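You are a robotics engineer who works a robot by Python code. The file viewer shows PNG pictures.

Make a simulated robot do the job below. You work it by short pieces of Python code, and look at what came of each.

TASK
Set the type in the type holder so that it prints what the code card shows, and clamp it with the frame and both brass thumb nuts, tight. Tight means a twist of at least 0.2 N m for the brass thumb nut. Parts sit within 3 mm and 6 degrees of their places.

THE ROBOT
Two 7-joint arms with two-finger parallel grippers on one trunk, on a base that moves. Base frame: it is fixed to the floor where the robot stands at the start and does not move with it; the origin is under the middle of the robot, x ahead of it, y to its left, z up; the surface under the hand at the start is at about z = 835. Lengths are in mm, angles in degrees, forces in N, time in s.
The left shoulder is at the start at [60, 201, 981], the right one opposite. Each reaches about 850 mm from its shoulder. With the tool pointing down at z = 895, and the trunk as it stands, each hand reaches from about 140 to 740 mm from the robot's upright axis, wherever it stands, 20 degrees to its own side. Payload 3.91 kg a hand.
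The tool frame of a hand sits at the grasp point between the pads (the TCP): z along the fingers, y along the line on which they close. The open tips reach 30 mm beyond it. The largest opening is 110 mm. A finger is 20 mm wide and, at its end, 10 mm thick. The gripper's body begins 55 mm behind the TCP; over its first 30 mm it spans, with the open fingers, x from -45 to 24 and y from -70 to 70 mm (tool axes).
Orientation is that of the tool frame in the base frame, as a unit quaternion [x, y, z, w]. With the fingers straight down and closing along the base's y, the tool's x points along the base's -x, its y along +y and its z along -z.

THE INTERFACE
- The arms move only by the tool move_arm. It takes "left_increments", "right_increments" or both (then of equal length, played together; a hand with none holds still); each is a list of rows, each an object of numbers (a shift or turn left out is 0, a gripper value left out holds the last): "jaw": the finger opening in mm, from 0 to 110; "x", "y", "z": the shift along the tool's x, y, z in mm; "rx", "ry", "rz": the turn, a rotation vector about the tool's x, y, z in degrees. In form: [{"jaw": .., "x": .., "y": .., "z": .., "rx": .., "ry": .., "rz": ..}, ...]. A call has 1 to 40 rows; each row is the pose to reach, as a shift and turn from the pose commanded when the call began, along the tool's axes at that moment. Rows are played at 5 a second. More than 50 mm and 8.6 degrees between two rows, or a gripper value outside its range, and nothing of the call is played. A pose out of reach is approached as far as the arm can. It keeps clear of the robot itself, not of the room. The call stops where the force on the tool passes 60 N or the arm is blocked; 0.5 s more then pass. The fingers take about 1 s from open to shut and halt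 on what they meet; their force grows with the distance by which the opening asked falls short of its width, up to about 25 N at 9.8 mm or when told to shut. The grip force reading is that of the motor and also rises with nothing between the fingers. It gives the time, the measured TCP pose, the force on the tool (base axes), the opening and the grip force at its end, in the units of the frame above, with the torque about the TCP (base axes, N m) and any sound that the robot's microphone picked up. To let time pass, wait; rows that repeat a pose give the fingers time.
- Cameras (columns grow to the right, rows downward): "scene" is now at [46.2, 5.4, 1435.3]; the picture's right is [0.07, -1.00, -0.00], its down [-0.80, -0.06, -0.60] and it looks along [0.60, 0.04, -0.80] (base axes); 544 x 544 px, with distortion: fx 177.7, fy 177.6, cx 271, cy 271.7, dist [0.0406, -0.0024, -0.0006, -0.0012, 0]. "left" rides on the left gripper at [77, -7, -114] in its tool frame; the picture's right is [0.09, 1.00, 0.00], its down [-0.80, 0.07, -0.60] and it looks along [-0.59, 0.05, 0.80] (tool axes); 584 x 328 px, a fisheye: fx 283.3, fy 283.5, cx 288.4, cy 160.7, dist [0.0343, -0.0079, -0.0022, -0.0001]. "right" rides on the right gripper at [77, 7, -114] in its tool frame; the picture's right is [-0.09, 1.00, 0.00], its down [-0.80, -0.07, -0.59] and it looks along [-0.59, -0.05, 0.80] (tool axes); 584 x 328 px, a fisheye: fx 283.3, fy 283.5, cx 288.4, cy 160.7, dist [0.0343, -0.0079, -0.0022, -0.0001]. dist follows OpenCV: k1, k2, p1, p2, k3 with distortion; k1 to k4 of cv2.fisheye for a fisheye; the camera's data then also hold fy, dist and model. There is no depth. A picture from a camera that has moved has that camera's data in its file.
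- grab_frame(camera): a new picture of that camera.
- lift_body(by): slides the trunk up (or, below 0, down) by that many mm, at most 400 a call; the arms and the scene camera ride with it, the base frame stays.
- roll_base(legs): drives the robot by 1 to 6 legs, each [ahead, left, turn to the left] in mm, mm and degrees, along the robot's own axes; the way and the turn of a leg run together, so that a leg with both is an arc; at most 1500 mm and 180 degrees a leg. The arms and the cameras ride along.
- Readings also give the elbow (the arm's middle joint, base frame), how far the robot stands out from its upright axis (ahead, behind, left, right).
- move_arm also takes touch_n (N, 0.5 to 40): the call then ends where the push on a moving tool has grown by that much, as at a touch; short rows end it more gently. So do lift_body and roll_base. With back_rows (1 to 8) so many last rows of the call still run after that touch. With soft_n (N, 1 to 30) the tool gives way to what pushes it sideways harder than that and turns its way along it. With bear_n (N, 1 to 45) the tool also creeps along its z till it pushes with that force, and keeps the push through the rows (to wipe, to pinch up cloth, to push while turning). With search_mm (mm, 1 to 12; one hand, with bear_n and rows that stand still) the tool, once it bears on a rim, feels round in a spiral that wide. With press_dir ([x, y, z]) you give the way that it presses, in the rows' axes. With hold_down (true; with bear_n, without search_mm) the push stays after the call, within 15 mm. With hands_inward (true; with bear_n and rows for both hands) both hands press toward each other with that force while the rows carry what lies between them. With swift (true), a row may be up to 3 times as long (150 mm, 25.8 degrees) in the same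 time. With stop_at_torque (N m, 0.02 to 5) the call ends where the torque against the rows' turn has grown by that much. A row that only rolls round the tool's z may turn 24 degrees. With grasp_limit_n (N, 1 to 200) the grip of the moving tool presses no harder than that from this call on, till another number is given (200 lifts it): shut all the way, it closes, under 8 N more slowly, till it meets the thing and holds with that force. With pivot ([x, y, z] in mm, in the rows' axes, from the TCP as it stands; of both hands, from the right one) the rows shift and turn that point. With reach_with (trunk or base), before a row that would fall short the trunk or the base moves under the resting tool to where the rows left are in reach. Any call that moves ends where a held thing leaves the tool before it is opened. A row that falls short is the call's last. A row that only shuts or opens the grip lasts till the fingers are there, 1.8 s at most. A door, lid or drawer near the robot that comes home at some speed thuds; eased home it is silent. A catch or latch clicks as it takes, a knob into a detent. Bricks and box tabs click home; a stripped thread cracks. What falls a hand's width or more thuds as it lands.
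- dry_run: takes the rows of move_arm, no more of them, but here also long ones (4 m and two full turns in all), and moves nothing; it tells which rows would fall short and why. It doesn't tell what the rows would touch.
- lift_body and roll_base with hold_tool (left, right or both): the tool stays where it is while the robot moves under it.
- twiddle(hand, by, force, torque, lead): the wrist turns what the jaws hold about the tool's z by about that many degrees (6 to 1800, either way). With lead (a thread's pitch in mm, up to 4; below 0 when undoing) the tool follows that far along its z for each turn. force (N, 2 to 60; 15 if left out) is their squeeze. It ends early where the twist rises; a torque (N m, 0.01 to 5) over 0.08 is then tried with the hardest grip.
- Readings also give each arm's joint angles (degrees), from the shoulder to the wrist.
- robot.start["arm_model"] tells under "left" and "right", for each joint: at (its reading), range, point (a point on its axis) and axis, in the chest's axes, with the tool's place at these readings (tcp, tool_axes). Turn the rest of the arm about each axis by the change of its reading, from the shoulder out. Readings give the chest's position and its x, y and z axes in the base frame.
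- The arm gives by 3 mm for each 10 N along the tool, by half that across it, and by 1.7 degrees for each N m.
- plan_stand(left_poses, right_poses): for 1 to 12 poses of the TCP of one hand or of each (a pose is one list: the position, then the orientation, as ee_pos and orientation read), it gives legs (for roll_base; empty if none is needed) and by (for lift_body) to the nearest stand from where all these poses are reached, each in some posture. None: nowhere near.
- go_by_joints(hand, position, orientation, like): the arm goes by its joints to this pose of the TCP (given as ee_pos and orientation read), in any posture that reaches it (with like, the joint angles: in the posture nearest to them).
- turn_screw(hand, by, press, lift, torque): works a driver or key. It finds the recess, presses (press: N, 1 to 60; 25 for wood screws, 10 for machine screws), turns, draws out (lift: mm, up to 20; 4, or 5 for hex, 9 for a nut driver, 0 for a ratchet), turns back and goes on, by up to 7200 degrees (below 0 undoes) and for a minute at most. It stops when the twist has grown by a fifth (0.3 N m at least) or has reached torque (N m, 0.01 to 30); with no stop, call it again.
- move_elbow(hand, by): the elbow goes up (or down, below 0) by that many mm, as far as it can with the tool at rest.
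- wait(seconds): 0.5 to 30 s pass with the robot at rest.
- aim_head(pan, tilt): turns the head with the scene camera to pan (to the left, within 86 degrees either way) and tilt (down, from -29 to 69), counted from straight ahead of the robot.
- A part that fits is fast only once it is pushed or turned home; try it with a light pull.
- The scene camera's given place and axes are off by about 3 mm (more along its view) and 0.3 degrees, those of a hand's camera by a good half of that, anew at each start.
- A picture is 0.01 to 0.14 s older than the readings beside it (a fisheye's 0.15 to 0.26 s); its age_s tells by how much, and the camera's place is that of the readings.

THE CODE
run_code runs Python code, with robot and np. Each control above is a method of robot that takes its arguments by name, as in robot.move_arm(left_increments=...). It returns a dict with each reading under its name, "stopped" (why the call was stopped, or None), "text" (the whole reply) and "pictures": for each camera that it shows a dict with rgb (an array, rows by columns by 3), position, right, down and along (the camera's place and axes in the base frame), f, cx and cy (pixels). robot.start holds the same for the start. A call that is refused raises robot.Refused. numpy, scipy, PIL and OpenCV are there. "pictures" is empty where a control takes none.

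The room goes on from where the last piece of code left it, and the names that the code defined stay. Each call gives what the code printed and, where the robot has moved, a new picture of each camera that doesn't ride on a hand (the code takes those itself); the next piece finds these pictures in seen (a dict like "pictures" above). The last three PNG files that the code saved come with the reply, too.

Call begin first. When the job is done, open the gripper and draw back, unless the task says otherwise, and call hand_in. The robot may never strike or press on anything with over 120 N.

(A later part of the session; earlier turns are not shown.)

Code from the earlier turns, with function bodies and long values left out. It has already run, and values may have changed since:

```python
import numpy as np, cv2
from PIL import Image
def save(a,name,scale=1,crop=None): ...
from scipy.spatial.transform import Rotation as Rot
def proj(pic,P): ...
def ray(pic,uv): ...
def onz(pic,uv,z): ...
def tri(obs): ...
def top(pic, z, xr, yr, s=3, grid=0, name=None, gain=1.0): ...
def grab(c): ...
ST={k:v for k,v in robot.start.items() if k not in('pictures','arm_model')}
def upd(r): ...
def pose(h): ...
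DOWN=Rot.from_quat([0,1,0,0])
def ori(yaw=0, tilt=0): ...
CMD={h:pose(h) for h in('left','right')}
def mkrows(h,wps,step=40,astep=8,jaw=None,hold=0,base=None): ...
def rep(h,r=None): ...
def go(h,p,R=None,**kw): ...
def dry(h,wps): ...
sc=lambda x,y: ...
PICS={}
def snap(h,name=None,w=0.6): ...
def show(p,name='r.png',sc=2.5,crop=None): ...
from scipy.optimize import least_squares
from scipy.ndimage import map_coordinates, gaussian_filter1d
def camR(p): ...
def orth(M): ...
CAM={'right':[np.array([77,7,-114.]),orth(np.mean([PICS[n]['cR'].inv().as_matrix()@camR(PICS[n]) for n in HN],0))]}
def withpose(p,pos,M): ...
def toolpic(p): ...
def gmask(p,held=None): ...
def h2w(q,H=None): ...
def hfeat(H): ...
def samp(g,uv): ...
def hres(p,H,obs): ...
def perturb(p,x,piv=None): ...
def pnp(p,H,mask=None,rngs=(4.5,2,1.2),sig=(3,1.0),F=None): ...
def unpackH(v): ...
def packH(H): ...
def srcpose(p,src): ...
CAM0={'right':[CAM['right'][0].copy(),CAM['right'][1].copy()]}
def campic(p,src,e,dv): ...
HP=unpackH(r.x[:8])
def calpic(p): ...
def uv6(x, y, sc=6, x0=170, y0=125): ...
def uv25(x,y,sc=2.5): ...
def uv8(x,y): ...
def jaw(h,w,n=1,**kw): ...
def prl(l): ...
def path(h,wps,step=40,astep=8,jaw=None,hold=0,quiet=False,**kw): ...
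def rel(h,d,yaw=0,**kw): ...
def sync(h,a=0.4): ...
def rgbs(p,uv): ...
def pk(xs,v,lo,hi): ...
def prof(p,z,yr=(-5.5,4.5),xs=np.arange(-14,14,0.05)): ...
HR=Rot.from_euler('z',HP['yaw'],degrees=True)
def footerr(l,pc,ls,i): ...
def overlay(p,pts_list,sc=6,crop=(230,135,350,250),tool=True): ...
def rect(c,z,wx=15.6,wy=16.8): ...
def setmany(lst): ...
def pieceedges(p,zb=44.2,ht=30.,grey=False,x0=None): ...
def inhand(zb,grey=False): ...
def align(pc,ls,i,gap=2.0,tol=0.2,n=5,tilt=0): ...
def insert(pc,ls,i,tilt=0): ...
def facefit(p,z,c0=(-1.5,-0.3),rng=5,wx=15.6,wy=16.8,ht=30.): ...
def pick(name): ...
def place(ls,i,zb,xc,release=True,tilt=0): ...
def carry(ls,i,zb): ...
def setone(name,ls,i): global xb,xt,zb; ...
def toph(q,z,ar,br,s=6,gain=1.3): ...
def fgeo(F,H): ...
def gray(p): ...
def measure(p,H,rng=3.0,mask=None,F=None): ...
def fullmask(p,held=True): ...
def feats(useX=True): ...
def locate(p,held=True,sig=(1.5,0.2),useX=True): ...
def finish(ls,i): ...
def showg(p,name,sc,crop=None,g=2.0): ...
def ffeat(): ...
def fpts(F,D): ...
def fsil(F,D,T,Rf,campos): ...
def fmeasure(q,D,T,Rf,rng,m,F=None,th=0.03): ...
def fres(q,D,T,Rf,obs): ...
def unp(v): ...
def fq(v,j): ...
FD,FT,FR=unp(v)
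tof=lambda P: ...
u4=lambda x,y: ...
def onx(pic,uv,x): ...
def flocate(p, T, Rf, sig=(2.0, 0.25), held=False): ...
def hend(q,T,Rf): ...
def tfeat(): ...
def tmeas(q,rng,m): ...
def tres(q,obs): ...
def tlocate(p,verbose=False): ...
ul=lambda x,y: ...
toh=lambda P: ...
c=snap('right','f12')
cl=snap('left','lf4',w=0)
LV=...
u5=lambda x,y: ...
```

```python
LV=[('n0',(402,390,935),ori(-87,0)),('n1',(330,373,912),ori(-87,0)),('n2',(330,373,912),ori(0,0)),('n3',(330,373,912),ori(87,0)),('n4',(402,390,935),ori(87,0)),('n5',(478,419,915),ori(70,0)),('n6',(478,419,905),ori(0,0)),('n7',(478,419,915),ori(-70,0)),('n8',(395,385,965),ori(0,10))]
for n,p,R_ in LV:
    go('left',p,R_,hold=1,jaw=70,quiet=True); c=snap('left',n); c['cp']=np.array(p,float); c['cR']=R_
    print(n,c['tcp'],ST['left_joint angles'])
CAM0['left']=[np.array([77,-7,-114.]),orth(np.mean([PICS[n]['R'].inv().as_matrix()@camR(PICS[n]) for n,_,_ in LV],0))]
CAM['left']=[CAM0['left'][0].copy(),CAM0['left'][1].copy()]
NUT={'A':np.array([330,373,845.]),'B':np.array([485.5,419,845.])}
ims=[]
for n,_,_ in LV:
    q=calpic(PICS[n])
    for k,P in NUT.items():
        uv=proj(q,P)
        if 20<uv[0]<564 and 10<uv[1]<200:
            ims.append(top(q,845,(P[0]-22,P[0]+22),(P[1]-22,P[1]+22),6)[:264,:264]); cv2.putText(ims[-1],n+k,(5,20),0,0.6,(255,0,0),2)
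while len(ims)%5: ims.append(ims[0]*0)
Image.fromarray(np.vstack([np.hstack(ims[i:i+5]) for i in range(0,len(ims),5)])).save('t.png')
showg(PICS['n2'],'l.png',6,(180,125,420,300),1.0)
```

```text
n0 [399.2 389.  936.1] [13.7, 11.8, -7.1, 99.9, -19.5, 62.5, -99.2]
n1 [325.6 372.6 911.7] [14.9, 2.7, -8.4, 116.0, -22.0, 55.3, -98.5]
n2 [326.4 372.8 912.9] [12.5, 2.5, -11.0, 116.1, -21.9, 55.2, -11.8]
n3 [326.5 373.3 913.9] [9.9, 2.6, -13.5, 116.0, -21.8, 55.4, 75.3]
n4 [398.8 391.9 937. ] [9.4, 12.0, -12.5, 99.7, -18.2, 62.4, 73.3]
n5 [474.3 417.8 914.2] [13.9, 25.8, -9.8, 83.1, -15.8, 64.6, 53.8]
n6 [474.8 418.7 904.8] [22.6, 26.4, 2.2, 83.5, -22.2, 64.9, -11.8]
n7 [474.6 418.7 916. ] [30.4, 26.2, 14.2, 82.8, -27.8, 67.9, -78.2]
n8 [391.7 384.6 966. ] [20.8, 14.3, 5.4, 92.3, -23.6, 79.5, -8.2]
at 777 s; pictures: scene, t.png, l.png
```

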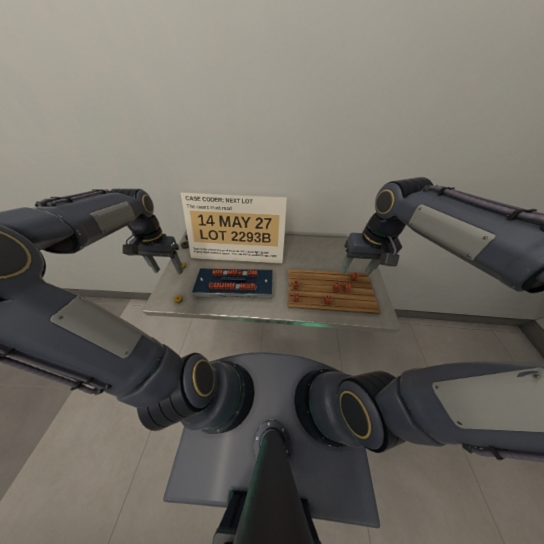

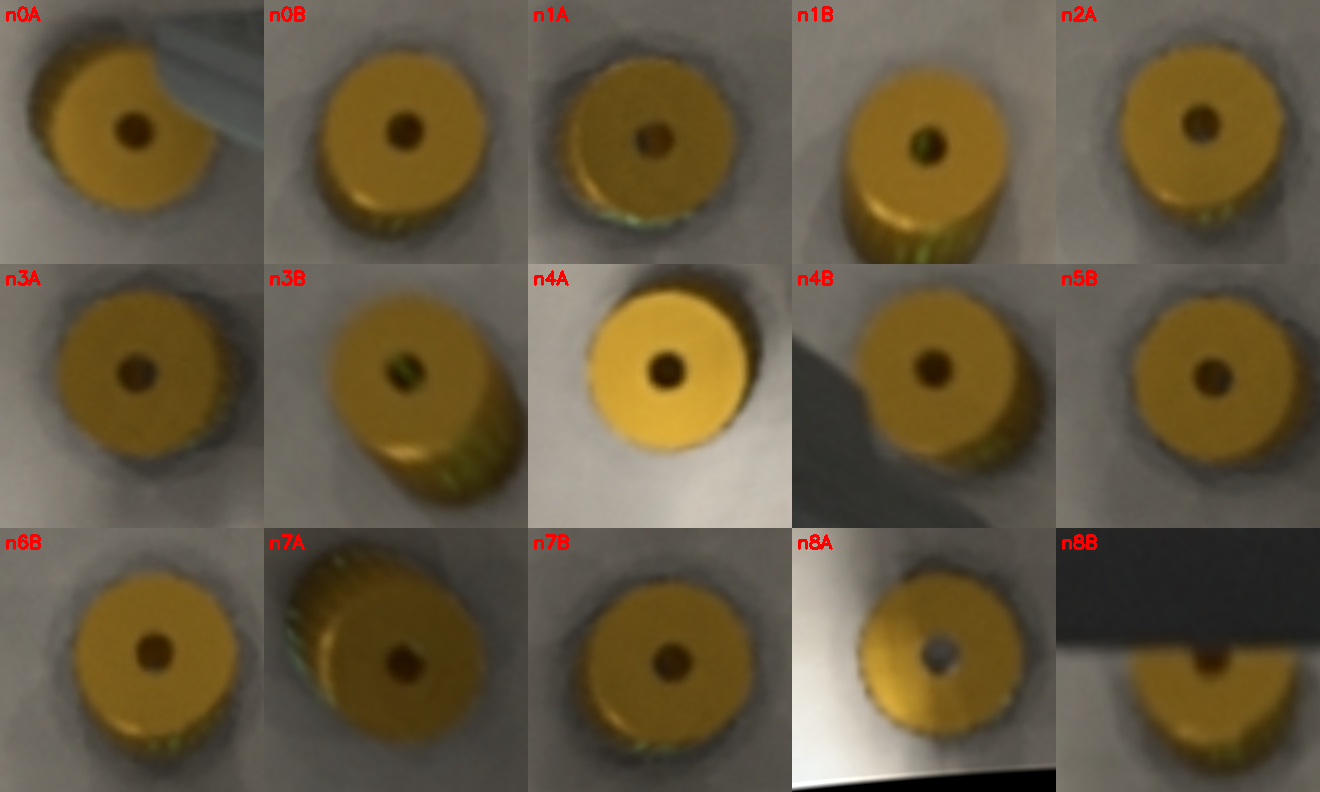

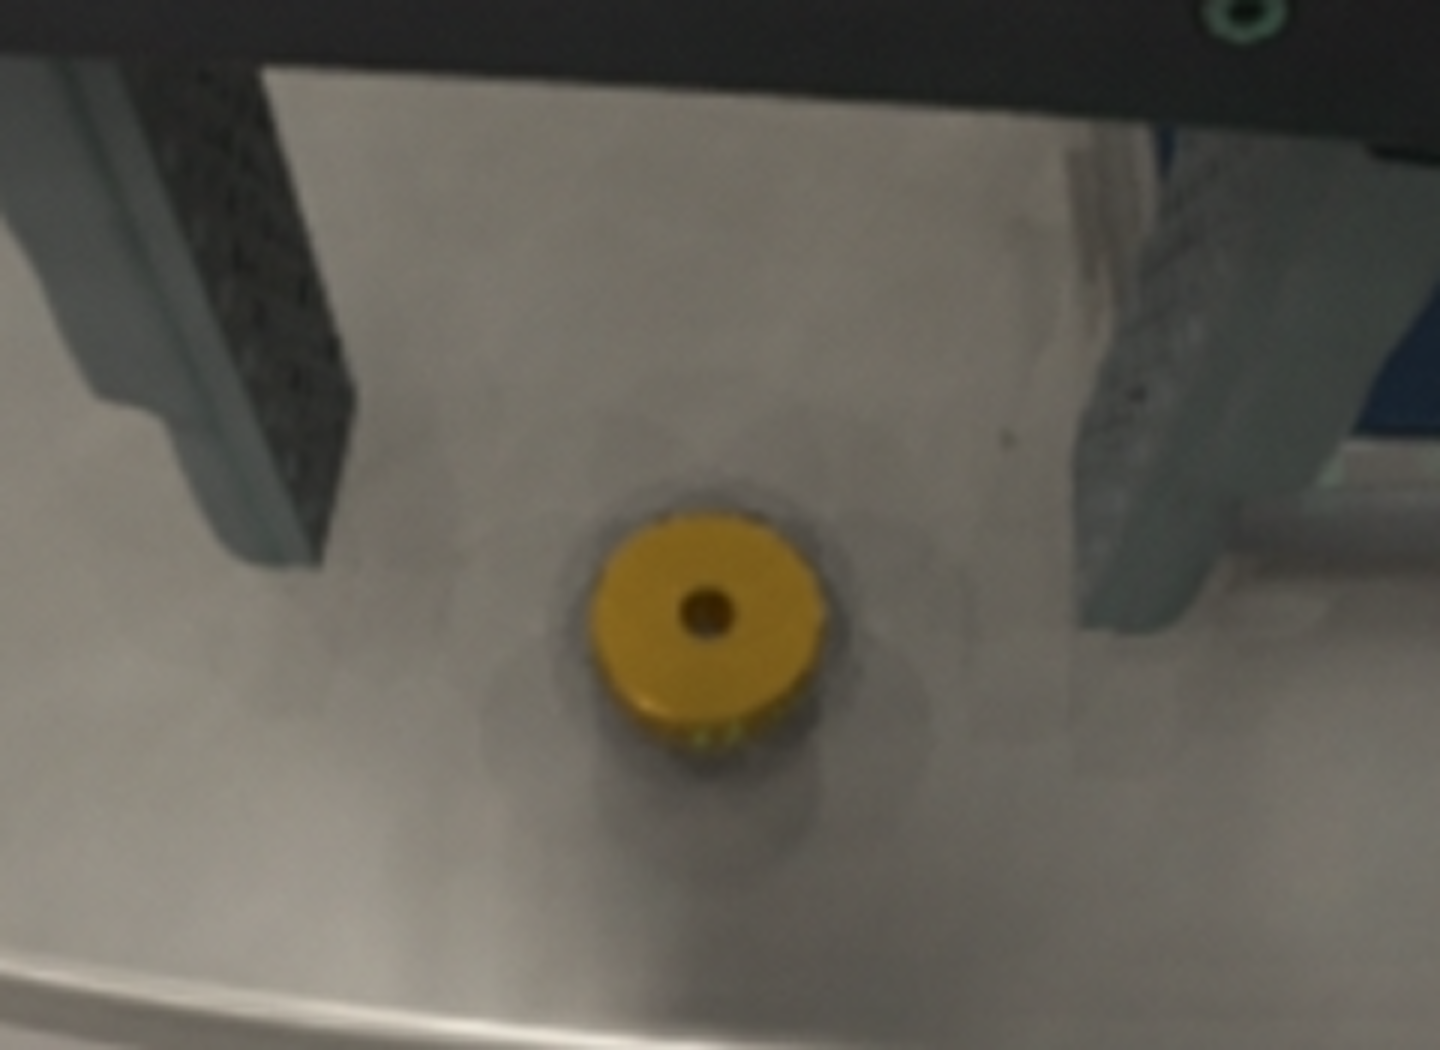

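```python
def circfit(q,c0,z,r0=3.1,rng=4,sign=1,chan=(1,0.5,-0.8),arc=None):
    # circle whose outside is brighter (sign=1) in the given channel mix, in the plane z of q's frame
    st=0.1; n=int((rng+r0+3)/st); g=np.arange(-n,n+1)*st
    X,Y=np.meshgrid(c0[0]+g,c0[1]+g,indexing='ij')
    uv=proj(q,np.stack([X,Y,np.full_like(X,z)],-1)).astype(np.float32)
    im=cv2.remap(q['rgb'].astype(np.float32)/255,uv[...,0],uv[...,1],cv2.INTER_CUBIC)@np.array(chan,np.float32)
    im=cv2.GaussianBlur(im,(0,0),4); gx,gy=np.gradient(im)
    th=np.linspace(0,2*np.pi,48,endpoint=False) if arc is None else np.radians(np.linspace(*arc,40))
    def sc(v):
        co=[(v[0]+v[2]*np.cos(th))/st+n,(v[1]+v[2]*np.sin(th))/st+n]
        d=sign*(map_coordinates(gx,co,order=1)*np.cos(th)+map_coordinates(gy,co,order=1)*np.sin(th))
        return np.mean(np.sign(d)*np.sqrt(np.abs(d)))
    best=max(((a,b,r0) for a in np.arange(-rng,rng+.01,0.4) for b in np.arange(-rng,rng+.01,0.4)),key=sc)
    from scipy.optimize import minimize
    r=minimize(lambda v:-sc(v),best,method='Nelder-Mead',options=dict(initial_simplex=np.array(best)+np.vstack([np.zeros(3),np.eye(3)*0.3]),xatol=0.01,fatol=1e-6))
    return np.array([c0[0]+r.x[0],c0[1]+r.x[1],z]),r.x[2],-r.fun
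NO=[]
for n,k in [('n0','A'),('n0','B'),('n1','A'),('n1','B'),('n2','A'),('n3','A'),('n3','B'),('n4','A'),('n4','B'),('n5','B'),('n6','B'),('n7','A'),('n7','B'),('n8','A')]:
    q=calpic(PICS[n]); P,r_,s_=circfit(q,NUT[k],845); NO.append((n,k,proj(q,P))); print(n,k,np.round(P,1),round(r_,2),round(s_,3))
names=[n for n,_,_ in LV]
def f(v):
    e=v[:6]; pts={'A':v[6:9],'B':v[9:12]}; dv=v[12:].reshape(-1,6)
    out=[e[:3]/1.5,e[3:]/0.17,dv[:,:3].ravel()/0.7,dv[:,3:].ravel()/0.15,[(v[8]-v[11])/0.1]]
    for n,k,uv in NO: out.append((proj(campic(PICS[n],'tcp',e,dv[names.index(n)]),pts[k])-uv)/0.25)
    return np.concatenate(out)
r=least_squares(f,np.r_[np.zeros(6),NUT['A'],NUT['B'],np.zeros(54)],x_scale='jac'); print(r.cost,np.round(r.x[:12],2)); print(np.round(np.sqrt(np.diag(np.linalg.inv(r.jac.T@r.jac)))[:12],2))
e=r.x[:6]; NUT={'A':r.x[6:9].copy(),'B':r.x[9:12].copy()}
CAM['left']=[CAM0['left'][0]+e[:3],Rot.from_rotvec(np.radians(e[3:])).as_matrix()@CAM0['left'][1]]
tp=toolpic(PICS['n2']); print('tips',np.round(onz(tp,[ul(320,568),ul(1083,627)],30.5),2))
```

```text
n0 A [330.2 372.8 845. ] 2.95 0.115
n0 B [485.6 417.6 845. ] 2.98 0.121
n1 A [328.7 374.  845. ] 3.15 0.095
n1 B [483.2 418.4 845. ] 2.99 0.127
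n2 A [331.3 370.9 845. ] 3.14 0.121
n3 A [333.8 372.2 845. ] 3.21 0.108
n3 B [489.4 417.4 845. ] 2.87 0.107
n4 A [334.3 371.9 845. ] 2.96 0.18
n4 B [490.  417.4 845. ] 2.84 0.117
n5 B [488.6 414.8 845. ] 3.14 0.118
n6 B [486.7 415.3 845. ] 3.1 0.119
n7 A [329.4 371.7 845. ] 2.71 0.084
n7 B [485.1 417.1 845. ] 3.16 0.11
n8 A [330.8 370.6 845. ] 3.05 0.12
5.589599923611642 [-6.1000e-01  1.6700e+00 -1.1000e-01 -1.6000e-01 -1.0000e-02  1.1000e-01
  3.3170e+02  3.7268e+02  8.4489e+02  4.8731e+02  4.1719e+02  8.4489e+02]
[0.63 0.51 1.44 0.12 0.15 0.14 0.39 0.34 1.66 0.47 0.39 1.66]
tips [[ 10.04  36.02  30.5 ]
 [ 10.18 -36.15  30.5 ]]
at 777 s; pictures: none, as the robot has not moved
```

```python
def nutintool(c,z,c0=(0,0),rng=4):
    P,r_,s_=circfit(toolpic(c),c0,z,rng=rng); return P,r_,s_
def overl(c,pts=[],sc=5): return overlay(c,pts,sc,(235,135,365,260))
def ring(P,r,n=16): return np.array([[P[0]+r*np.cos(t),P[1]+r*np.sin(t),P[2]] for t in np.linspace(0,2*np.pi,n,endpoint=False)])
def gonut(k):
    P=NUT[k]; ims=[]
    p0=CMD['left'][0]
    path('left',[((p0[0],p0[1],max(p0[2],945)),None),((P[0],P[1],945),ori(0)),((P[0],P[1],900),None)],jaw=42,quiet=True)
    upd(robot.wait(seconds=0.5)); sync('left',0.7)
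    go('left',(P[0],P[1],885),ori(0),step=6,quiet=True)
    c=snap('left'); sync('left',0.4); z=CMD['left'][0][2]-844.9
    N,r_,s_=nutintool(c,z); print('hover',np.round(N,2),round(r_,2),round(s_,3),c['tcp']); ims.append(overl(c,[ring(N,r_),ring(N,13.5)]))
    d=CMD['left'][1].apply([N[0],N[1],0]); d[2]=869.0-CMD['left'][0][2]
    r=rel('left',d,step=3,touch_n=4); zs=[869.]
    for j in range(4):
        c=snap('left'); zs.append(c['tcp'][2]); z=np.mean(zs)-844.9
        N,r_,s_=nutintool(c,z); print(' low',np.round(N,2),round(r_,2),round(s_,3),c['tcp'])
        if abs(N[0])<0.5 and abs(N[1])<0.9 or j==3: break
        rel('left',CMD['left'][1].apply([N[0]*0.7,N[1]*0.7,0]),quiet=True)
    ims.append(overl(c,[ring(N,r_),ring(N,13.5)]))
    return N,ims
N,ims=gonut('A'); Image.fromarray(np.hstack(ims)).save('l.png')
```

```text
hover [-1.71  0.51 40.62] 3.12 0.111 [331.  372.2 886.3]
left t 783.0 p [332.5 372.5 869.2] rpy [-0.1  0.   0.2] F [0.2, 0.5, 0.4] T [0.01, 0.02, -0.02] w 41.7 g 0.1 stop None 
 low [-0.35 -0.24 24.2 ] 3.19 0.104 [332.8 372.6 869.2]
at 784 s; pictures: scene, l.png
```

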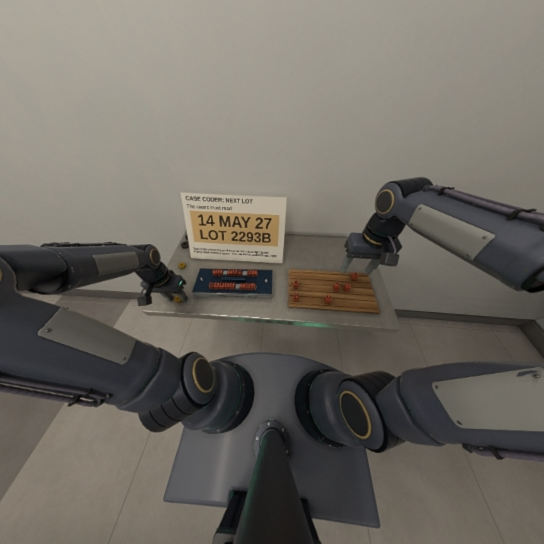

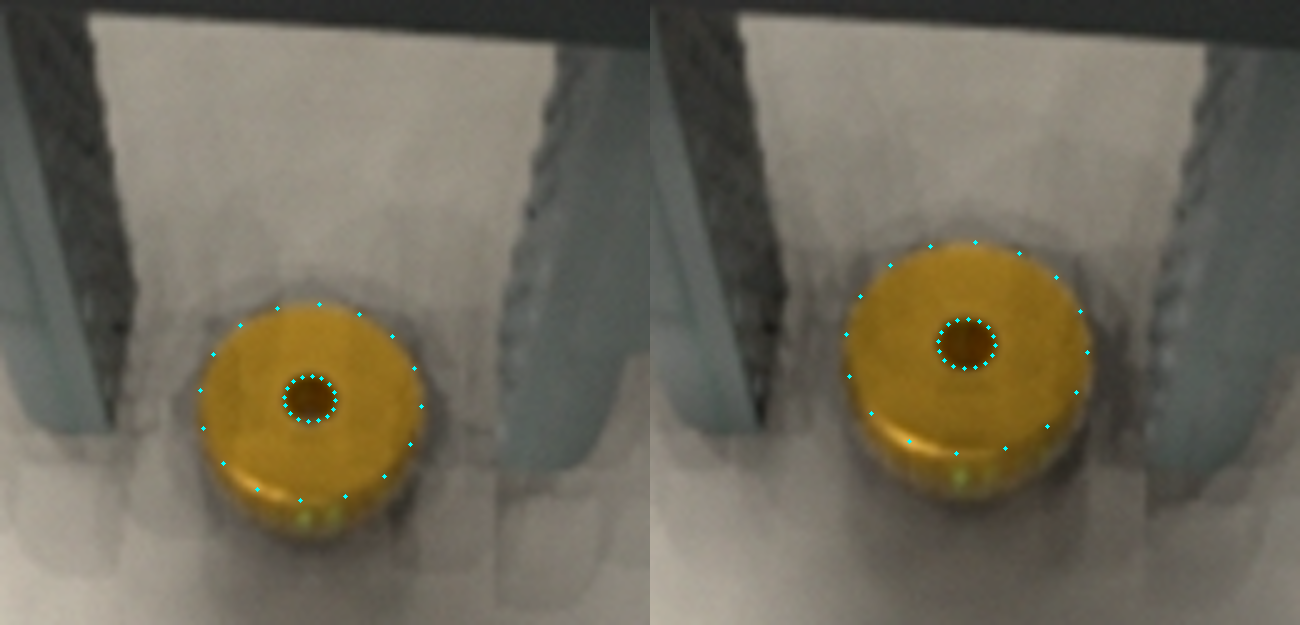

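```python
rel('left',[0,0,-1.3],quiet=True)
c=snap('left'); z1=c['tcp'][2]
jaw('left',0,2,grasp_limit_n=200); c=snap('left','na1'); rep('left'); ZN=(z1+c['tcp'][2]+867.7)/3-844.9
print(ZN,nutintool(c,ZN))
rel('left',[0,0,15],step=5,quiet=True); rel('left',[0,0,70],quiet=True)
c=snap('left','na2'); print(nutintool(c,ZN))
Y0=HP['yaw']
path('left',[(h2w([0,100,100]),ori(Y0)),(h2w([25,-122.5,100]),None)],quiet=True); upd(robot.wait(seconds=0.5)); sync('left',0.7)
go('left',h2w([25,-122.5,66]),ori(Y0),step=10); c=snap('left','na3'); print(toh(c['tcp']),ST['left_joint angles'])
showg(c,'l.png',5,(150,125,440,328),1.3)
```

```text
left t 786.5 p [332.8 372.3 867.4] rpy [0.  0.1 0.3] F [-0.2, -0.4, 0.4] T [0.0, -0.01, 0.03] w 26.4 g 25.5 stop None 
22.46666666666681 (array([-0.07245758,  0.2624176 , 22.46666667]), np.float64(3.2020441196113456), np.float64(0.08530867726600962))
(array([-0.28669652,  0.30810913, 22.46666667]), np.float64(3.2192653735074135), np.float64(0.09180095268205474))
left t 793.4 p [441.5  53.4 928.5] rpy [0.2 0.1 2.9] F [0.4, -0.6, -0.7] T [-0.01, 0.01, -0.02] w 26.4 g 24.8 stop None 
[  25.19 -124.02   65.86] [-12.8, 33.4, 19.3, 96.0, -30.7, 66.4, 49.0]
at 794 s; pictures: scene, l.png
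```

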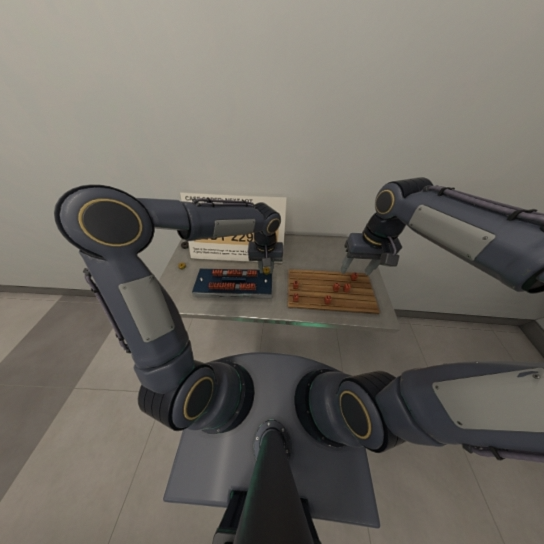

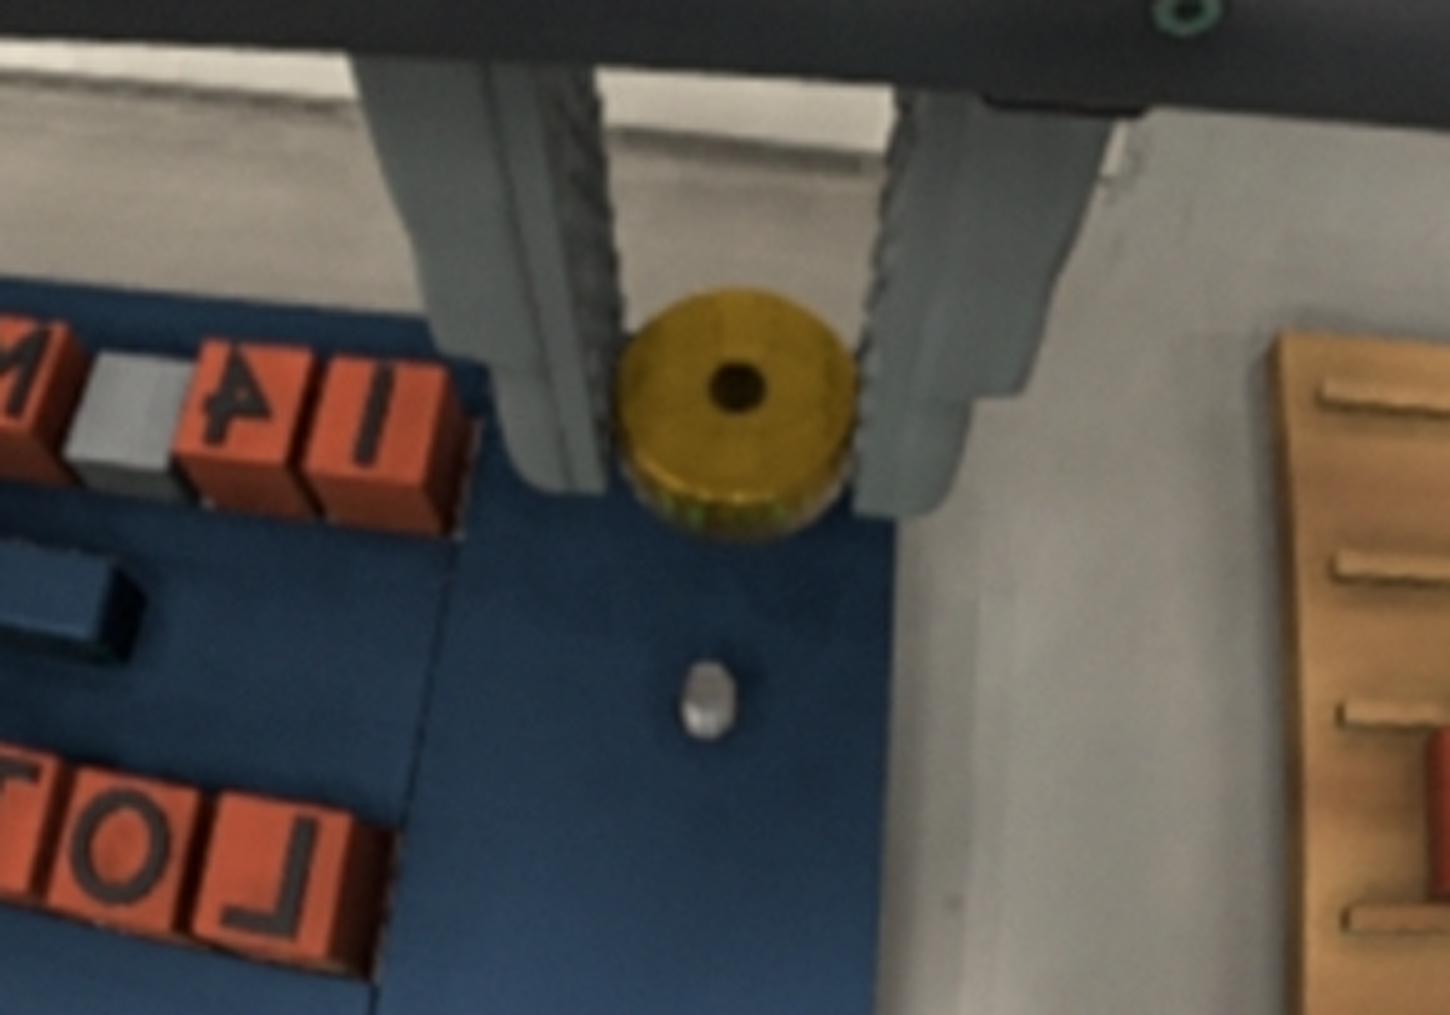

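```python
FTH=h2w([0,0,3.0]); FO_=[('o',ls,0,b) for ls in(1,-1) for b in range(-138,139,8)]+[('x',ls,0,a) for ls in(1,-1) for a in range(-48,49,8)]
def lmask(p,held=True):
    m=gmask(p,held=((-15,15),(-15,15),(20,37)) if held else None); q=calpic(p)
    for ls in(1,-1):
        g=np.array([[ls*30+a,b,z] for a in(-11,11) for b in(-87,87) for z in(0,22)],float)
        cv2.fillConvexPoly(m,cv2.convexHull(np.round(proj(q,h2w(g))).astype(np.int32)),0)
    return m
def llocate(p,held=True):
    q=calpic(p); m=lmask(p,held); x=np.zeros(6); piv=p['tcp']
    for rng in(3.5,1.8,1.2):
        obs=fmeasure(perturb(q,x,piv),FD,FTH,HR,rng,m,FO_)
        x=least_squares(lambda x:np.r_[fres(perturb(q,x,piv),FD,FTH,HR,obs)/0.2,x[:2]/1.5,x[2]/0.8,x[3:5]/0.15,x[5]/0.3],x,loss='soft_l1').x
    qq=perturb(q,x,piv); res=fres(qq,FD,FTH,HR,obs)
    t=HR.inv().apply(p['tcp']+x[:3]-HP['c']); Rt=HR.inv()*Rot.from_rotvec(np.radians(x[3:]))*p['R']
    cnt={k:sum(1 for o in obs if o[0][:2]==k) for k in(('o',1),('o',-1),('x',1),('x',-1))}
    print(' tool',np.round(t,2),'rpy',np.round((Rt*DOWN.inv()).as_euler('xyz',degrees=True),2),list(cnt.values()),'rms %.2f'%res.std(),np.round(x,2))
    return dict(pic=qq,t=t,R=Rt)
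def studview(l,b0):
    im,A,B=toph(l['pic'],3,(-12,18),(b0-12,b0+12),14,1.3)
    q=l['pic']
    for z in(3,16):
        P=h2w(ring([0,b0,z],3.0 if z==3 else 2.3,14)); W=HR.inv().apply(onz(q,proj(q,P),HP['c'][2]+3)-HP['c'])
        for w in W: cv2.circle(im,(int(round((b0+12-w[1])*14)),int(round((18-w[0])*14))),1,(0,255,255) if z==3 else (255,0,0),-1)
    return im
ims=[studview(llocate(PICS['na3']),-122.5)]
for a_,z_ in((14,76),(0,100)):
    go('left',h2w([a_,-122.5,z_]),step=10,quiet=True); c=snap('left'); ims.append(studview(llocate(c),-122.5))
Image.fromarray(np.hstack(ims)).save('t.png')
```

```text
tool [  25.08 -123.86   65.06] rpy [ 0.08 -0.03  0.34] [9, 16, 8, 6] rms 0.09 [-0.12  0.16 -0.79 -0.25 -0.15  0.16]
 tool [  14.42 -124.43   74.96] rpy [0.21 0.02 0.29] [4, 24, 11, 7] rms 0.09 [ 0.17 -1.62 -0.59 -0.13 -0.09  0.11]
 tool [   0.58 -124.16  100.72] rpy [-0.11 -0.04  0.26] [8, 33, 13, 7] rms 0.10 [-0.77 -1.6  -0.14 -0.45 -0.17  0.08]
at 797 s; pictures: scene, t.png
```

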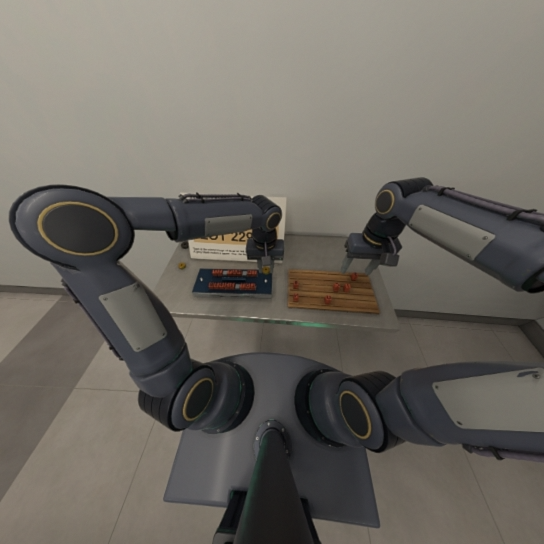

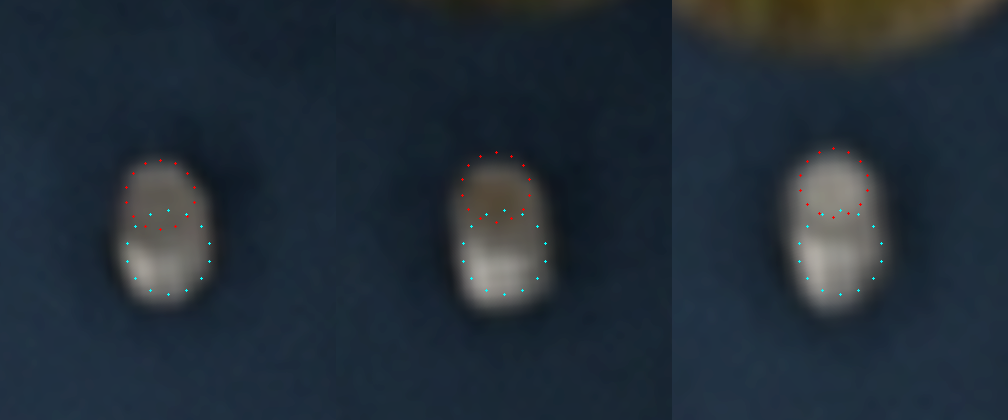

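```python
def lalign(S,nc,gap=2.5,n=7,tol=0.25):
    for k in range(n):
        c=snap('left',w=0.5); l=llocate(c); f=l['t']+l['R'].apply(nc); e=f-np.array([S[0],S[1],16.])
        print('  err',np.round(e,2))
        if max(abs(e[0]),abs(e[1]))<tol+0.04*k and abs(e[2]-gap)<1.5: break
        if k==n-1: break
        d=-e*(0.9 if k==0 else 0.6); d[2]=gap-e[2] if abs(e[2]-gap)>1.2 else 0
        rel('left',HR.apply(d),step=5,quiet=True,touch_n=4)
    return c,l,e
SR=(-0.65,-122.25); NC=np.array([-0.2,0.3,34.5])
go('left',h2w([-0.7,-121,60]),step=8,quiet=True,touch_n=4)
c,l,e=lalign(SR,NC)
r=rel('left',[0,0,-10],step=0.8,touch_n=3)
c=snap('left','na4'); l=llocate(c); print(np.round(l['t']+l['R'].apply(NC)-[SR[0],SR[1],16],2),nutintool(c,ZN)); rep('left')
showg(c,'l.png',5,(150,125,440,328),1.3)
```

```text
tool [ 4.0000e-02 -1.2146e+02  5.9720e+01] rpy [0.06 0.06 0.31] [6, 34, 10, 6] rms 0.08 [ 0.06 -0.22 -0.74 -0.05 -0.17  0.24]
  err [0.85 1.13 9.22]
 tool [  -0.78 -122.74   53.11] rpy [-0.07  0.02  0.28] [3, 32, 9, 5] rms 0.10 [-0.2  -0.25 -1.14 -0.18 -0.22  0.21]
  err [ 0.05 -0.24  2.61]
left t 803.7 p [415.   54.5 905.6] rpy [0.2 0.2 3. ] F [0.3, 0.9, 0.1] T [0.01, 0.0, 0.01] w 26.4 g 25.2 stop None 
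 tool [  -0.93 -123.16   42.55] rpy [ 0.16 -0.02  0.32] [2, 31, 7, 5] rms 0.13 [ 0.28 -1.56 -0.21 -0.06 -0.13  0.25]
[-0.07 -0.51 -7.95] (array([-0.0775886 ,  0.25448766, 22.46666667]), np.float64(3.2519634763395597), np.float64(0.11366392992898945))
left t 804.3 p [414.9  54.5 905.7] rpy [0.2 0.1 2.7] F [-0.1, 0.8, -0.7] T [0.03, 0.0, 0.0] w 26.4 g 24.9 stop None
at 804 s; pictures: scene, l.png
```

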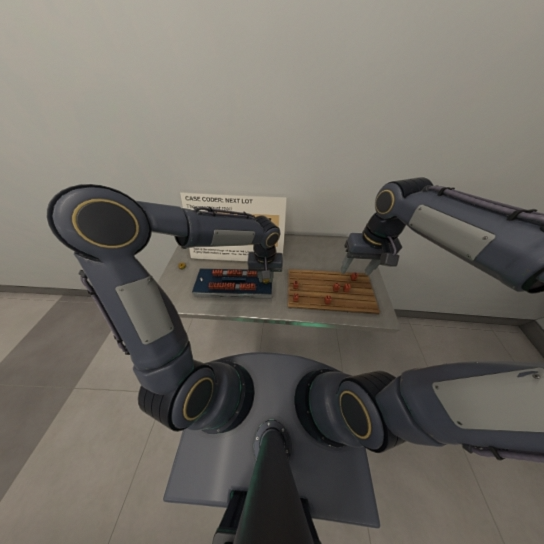

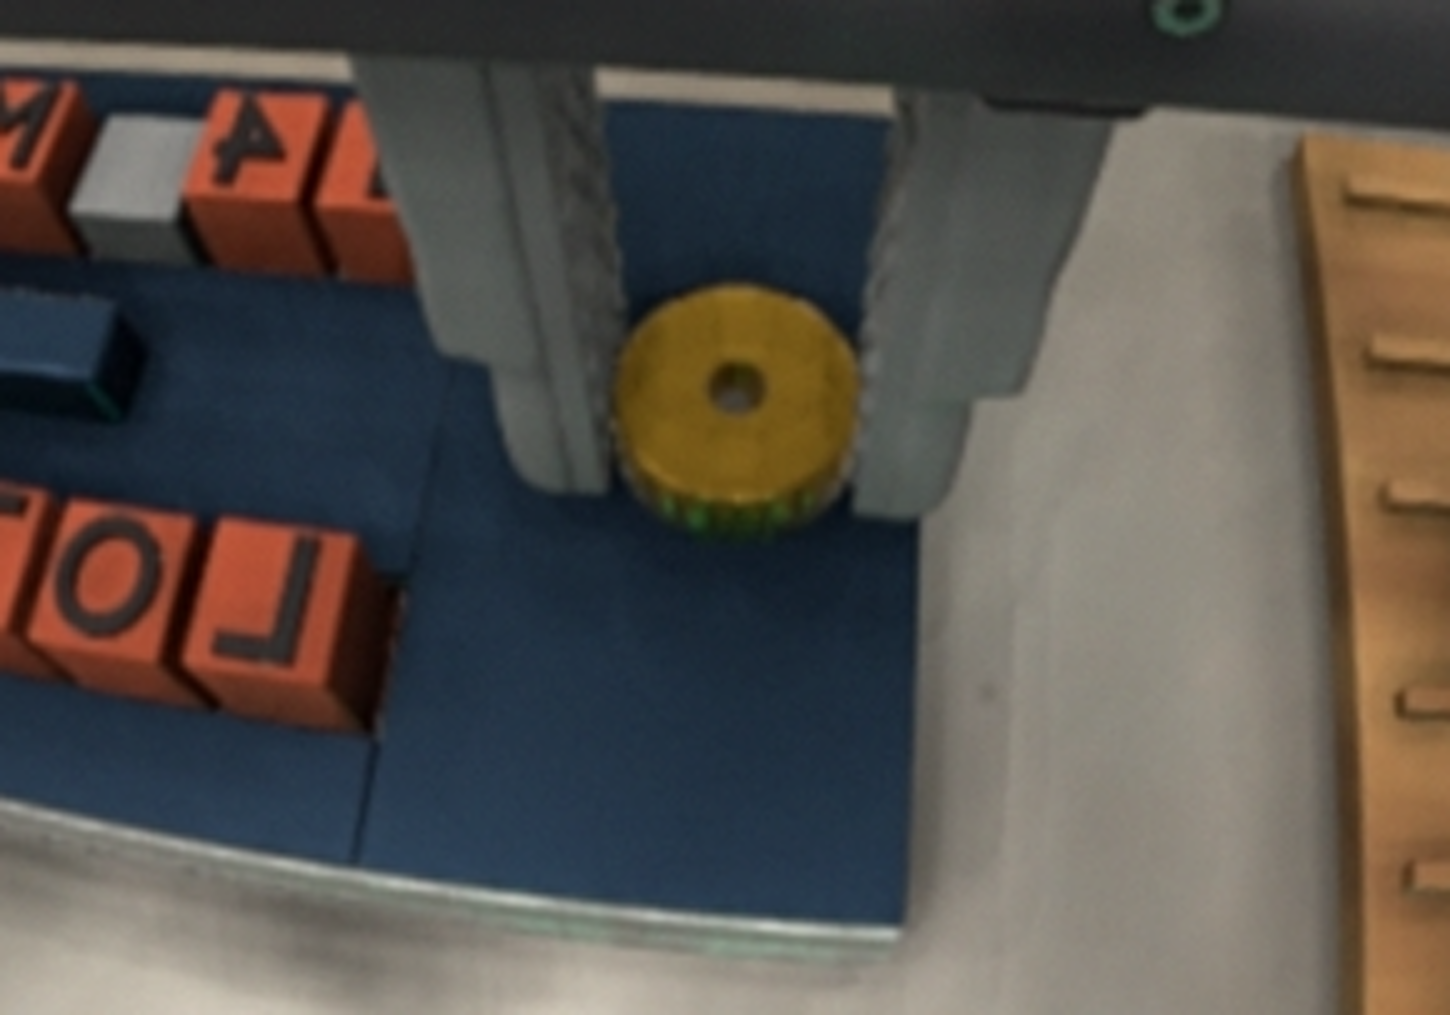

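```python
r=rel('left',[0,0,-7],step=0.6,touch_n=3)
c=snap('left','na5'); l=llocate(c); print(np.round(l['t']+l['R'].apply(NC)-[SR[0],SR[1],3],2),nutintool(c,ZN)); rep('left')
showg(c,'l.png',8,(240,150,360,260),1.3)
print(r['text'])
```

```text
left t 805.6 p [415.7  55.3 904.1] rpy [0.2 0.1 2.7] F [-0.8, 0.3, -1.3] T [-0.03, -0.02, -0.04] w 26.4 g 24.8 stop stopped in row 4 (left hand): the force on the tool changed by as much as was asked; the commanded pose now lies on the row's line, as far along as the tool got 
 tool [  -0.66 -122.86   40.92] rpy [0.16 0.03 0.3 ] [2, 30, 7, 5] rms 0.12 [-0.27 -2.05 -0.24 -0.07 -0.08  0.23]
[ 0.17 -0.21  3.42] (array([ 0.11885688,  0.2533714 , 22.46666667]), np.float64(3.2181866089676543), np.float64(0.10835531230434843))
left t 806.2 p [415.7  55.3 904.1] rpy [0.2 0.1 2.7] F [0.2, 0.8, -1.2] T [-0.02, -0.03, -0.02] w 26.4 g 25.0 stop None 
time_s: 805.6
left_ee_pos: [415.7, 55.3, 904.1]
left_orientation: [-0.024, 1.0, 0.002, -0.001]
left_ft_force: [-0.8, 0.3, -1.3]
left_wrist_torque: [-0.03, -0.02, -0.04]
left_gripper_width: 26.4
left_grip_force: 24.8
left_joint angles: [-13.6, 32.4, 18.2, 103.0, -31.4, 60.8, 51.9]
left_elbow: [236.2, 258.6, 1262.3]
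right_ee_pos: [382.7, -219.6, 1031.2]
right_orientation: [-0.001, 1.0, 0.001, 0.0]
right_ft_force: [0.3, -0.5, 0.6]
right_wrist_torque: [0.0, 0.0, 0.0]
right_gripper_width: 59.8
right_grip_force: 0.1
right_joint angles: [-15.2, 4.8, -3.0, 101.9, -19.6, 78.2, 16.9]
right_elbow: [86.7, -310.3, 1299.2]
left joints allow a turn about the tool's z of: [250.0, -200.0]
trunk travel left (down, up): [-425.0, 165.0]
robot x, y, heading: [1.8, -3.0, -0.1]
stands out: [470.0, 287.0, 330.0, 379.0]
chest position: [1.7, 0.4, 981.6]
chest axes: [[1.0, 0.0001, -0.0017], [0.0, 1.0, 0.0003], [0.0017, -0.0003, 1.0]]
head pan, tilt: [4.2, 53.1]
stopped in row 4 (left hand): the force on the tool changed by as much as was asked; the commanded pose now lies on the row's line, as far along as the tool got
at 806 s; pictures: scene, l.png
```

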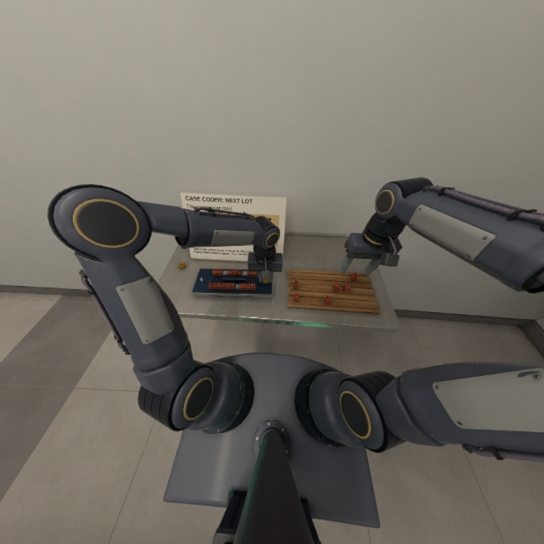

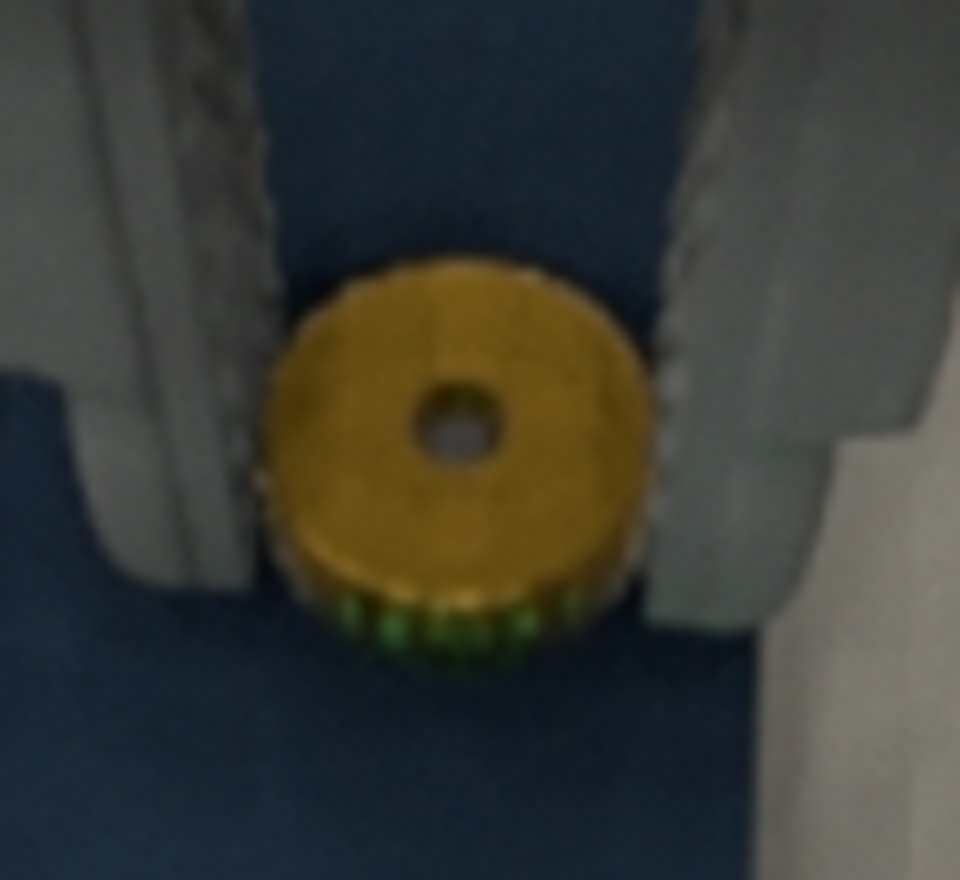

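```python
rows=[dict(rz=0.)]*2+[dict(rz=float(a)) for a in range(10,181,10)]
r=upd(robot.move_arm(left_increments=rows,bear_n=3,stop_at_torque=0.15)); CMD['left']=pose('left'); rep('left',r); print(toh(pose('left')[0]))
r=upd(robot.twiddle(hand='left',by=540,force=15,torque=0.3,lead=1.0)); CMD['left']=pose('left'); print(r['text']); print(toh(pose('left')[0]))
c=snap('left','na6'); showg(c,'l.png',5,(150,125,440,328),1.3)
```

```text
left t 810.6 p [415.4  55.4 903.6] rpy [ 1.00e-01  1.00e-01 -1.77e+02] F [1.1, 1.1, 0.9] T [0.03, -0.01, 0.05] w 26.4 g 25.2 stop None 
[  -0.59 -120.71   40.66]
time_s: 846.0
left_ee_pos: [416.7, 54.3, 901.9]
left_orientation: [1.0, 0.024, 0.005, -0.004]
left_ft_force: [0.6, -0.5, 0.3]
left_mean force: [-0.15, 0.03, -0.2]
left_wrist_torque: [0.03, 0.02, 0.03]
left_gripper_width: 41.6
left_grip_force: 0.1
left_joint angles: [-0.7, 36.2, 36.1, 103.5, -42.2, 65.5, -119.5]
left_elbow: [258.2, 291.9, 1239.1]
right_ee_pos: [382.7, -219.7, 1031.2]
right_orientation: [-0.001, 1.0, 0.001, 0.0]
right_ft_force: [0.5, 0.5, -0.8]
right_mean force: [0.19, 0.03, -0.27]
right_wrist_torque: [0.03, 0.04, 0.0]
right_gripper_width: 59.8
right_grip_force: 0.1
right_joint angles: [-15.1, 4.8, -3.0, 102.0, -19.6, 78.1, 16.9]
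right_elbow: [88.0, -310.8, 1301.5]
trunk travel left (down, up): [-425.0, 165.0]
robot x, y, heading: [1.8, -3.0, -0.1]
stands out: [518.0, 287.0, 366.0, 379.0]
chest position: [0.6, -0.2, 982.9]
chest axes: [[1.0, 0.0, -0.0016], [0.0, 1.0, 0.0003], [0.0016, -0.0003, 1.0]]
head pan, tilt: [4.2, 53.1]
fingers rolled: 540.0
strokes: 4
[   0.66 -121.87   38.96]
at 847 s; pictures: scene, l.png
```

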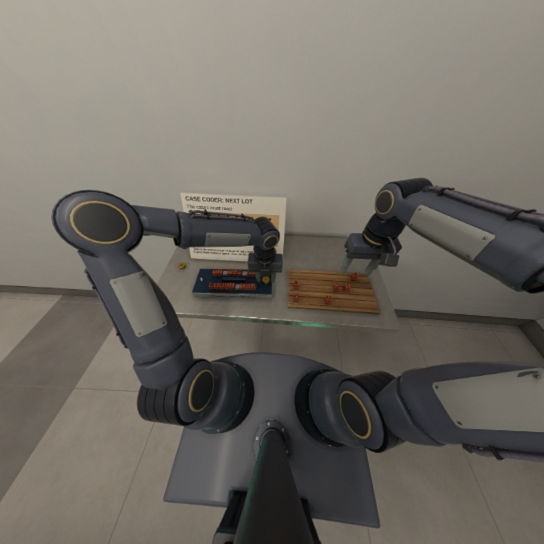

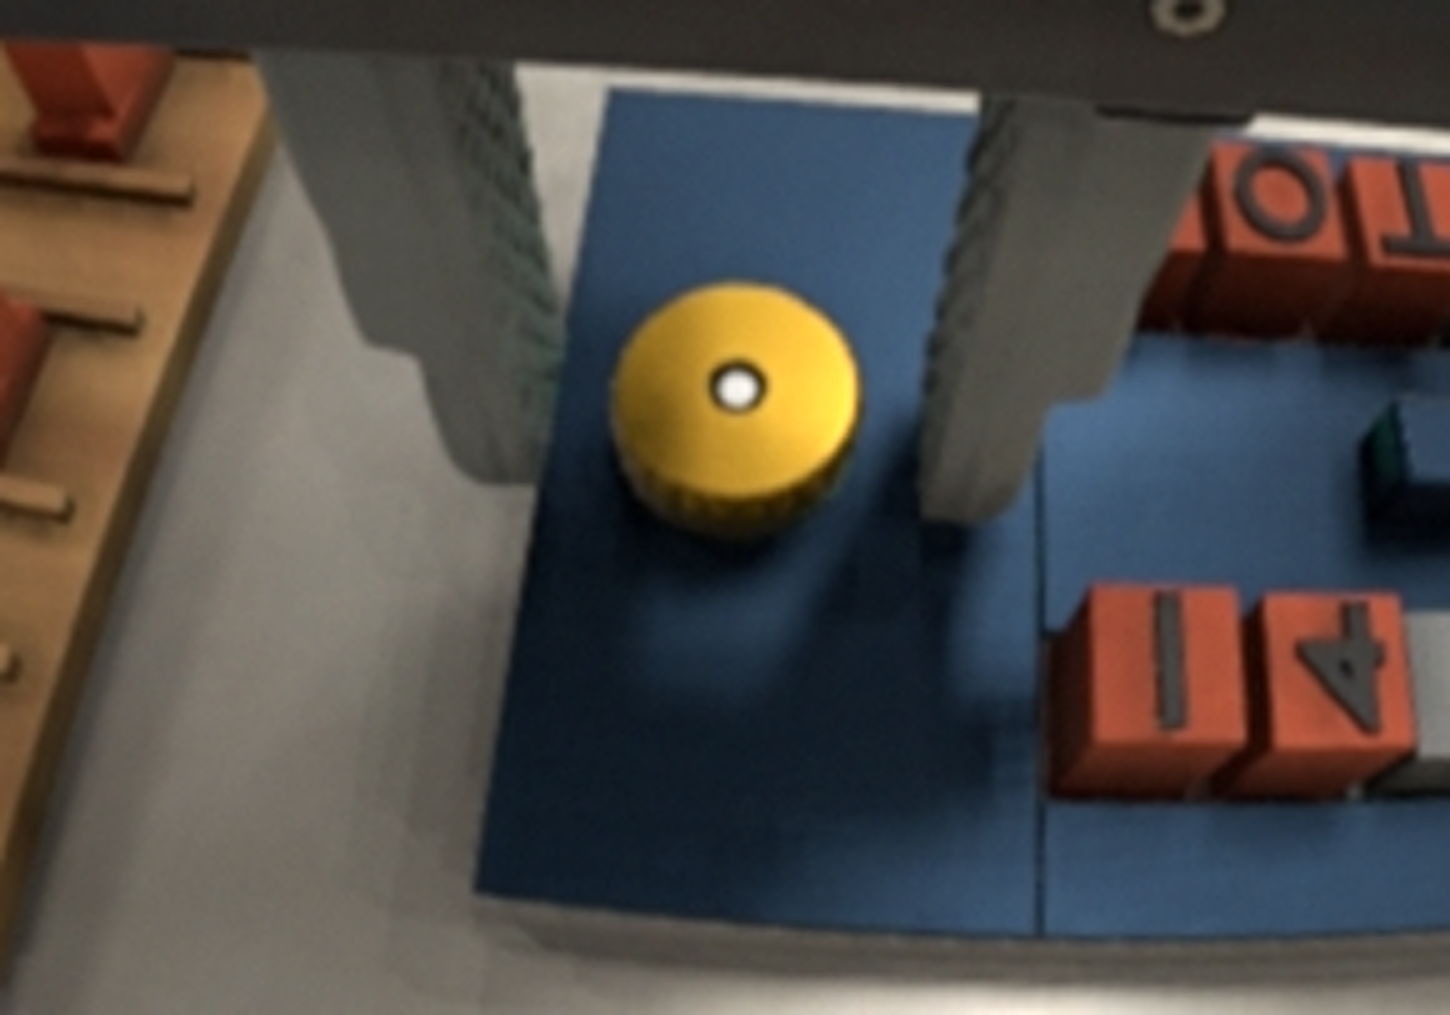

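```python
r=upd(robot.twiddle(hand='left',by=720,force=15,torque=0.35,lead=1.0)); CMD['left']=pose('left')
print('\n'.join(x for x in r['text'].split('\n') if not x.startswith(('right','chest','trunk','robot','stands','head')))); print(toh(pose('left')[0]))
c=snap('left','na7'); showg(c,'l.png',5,(150,125,440,328),1.3)
```

```text
time_s: 893.1
left_ee_pos: [415.4, 55.0, 902.4]
left_orientation: [1.0, 0.025, 0.007, -0.007]
left_ft_force: [-0.3, 0.1, 0.8]
left_mean force: [0.39, -0.44, 0.14]
left_wrist_torque: [0.0, 0.04, 0.01]
left_gripper_width: 41.6
left_grip_force: 0.0
left_joint angles: [-4.4, 34.9, 31.1, 103.9, -40.0, 63.7, -121.0]
left_elbow: [253.2, 285.2, 1246.8]
fingers rolled: 720.0
strokes: 5
[  -0.61 -121.11   39.46]
at 894 s; pictures: scene, l.png
```

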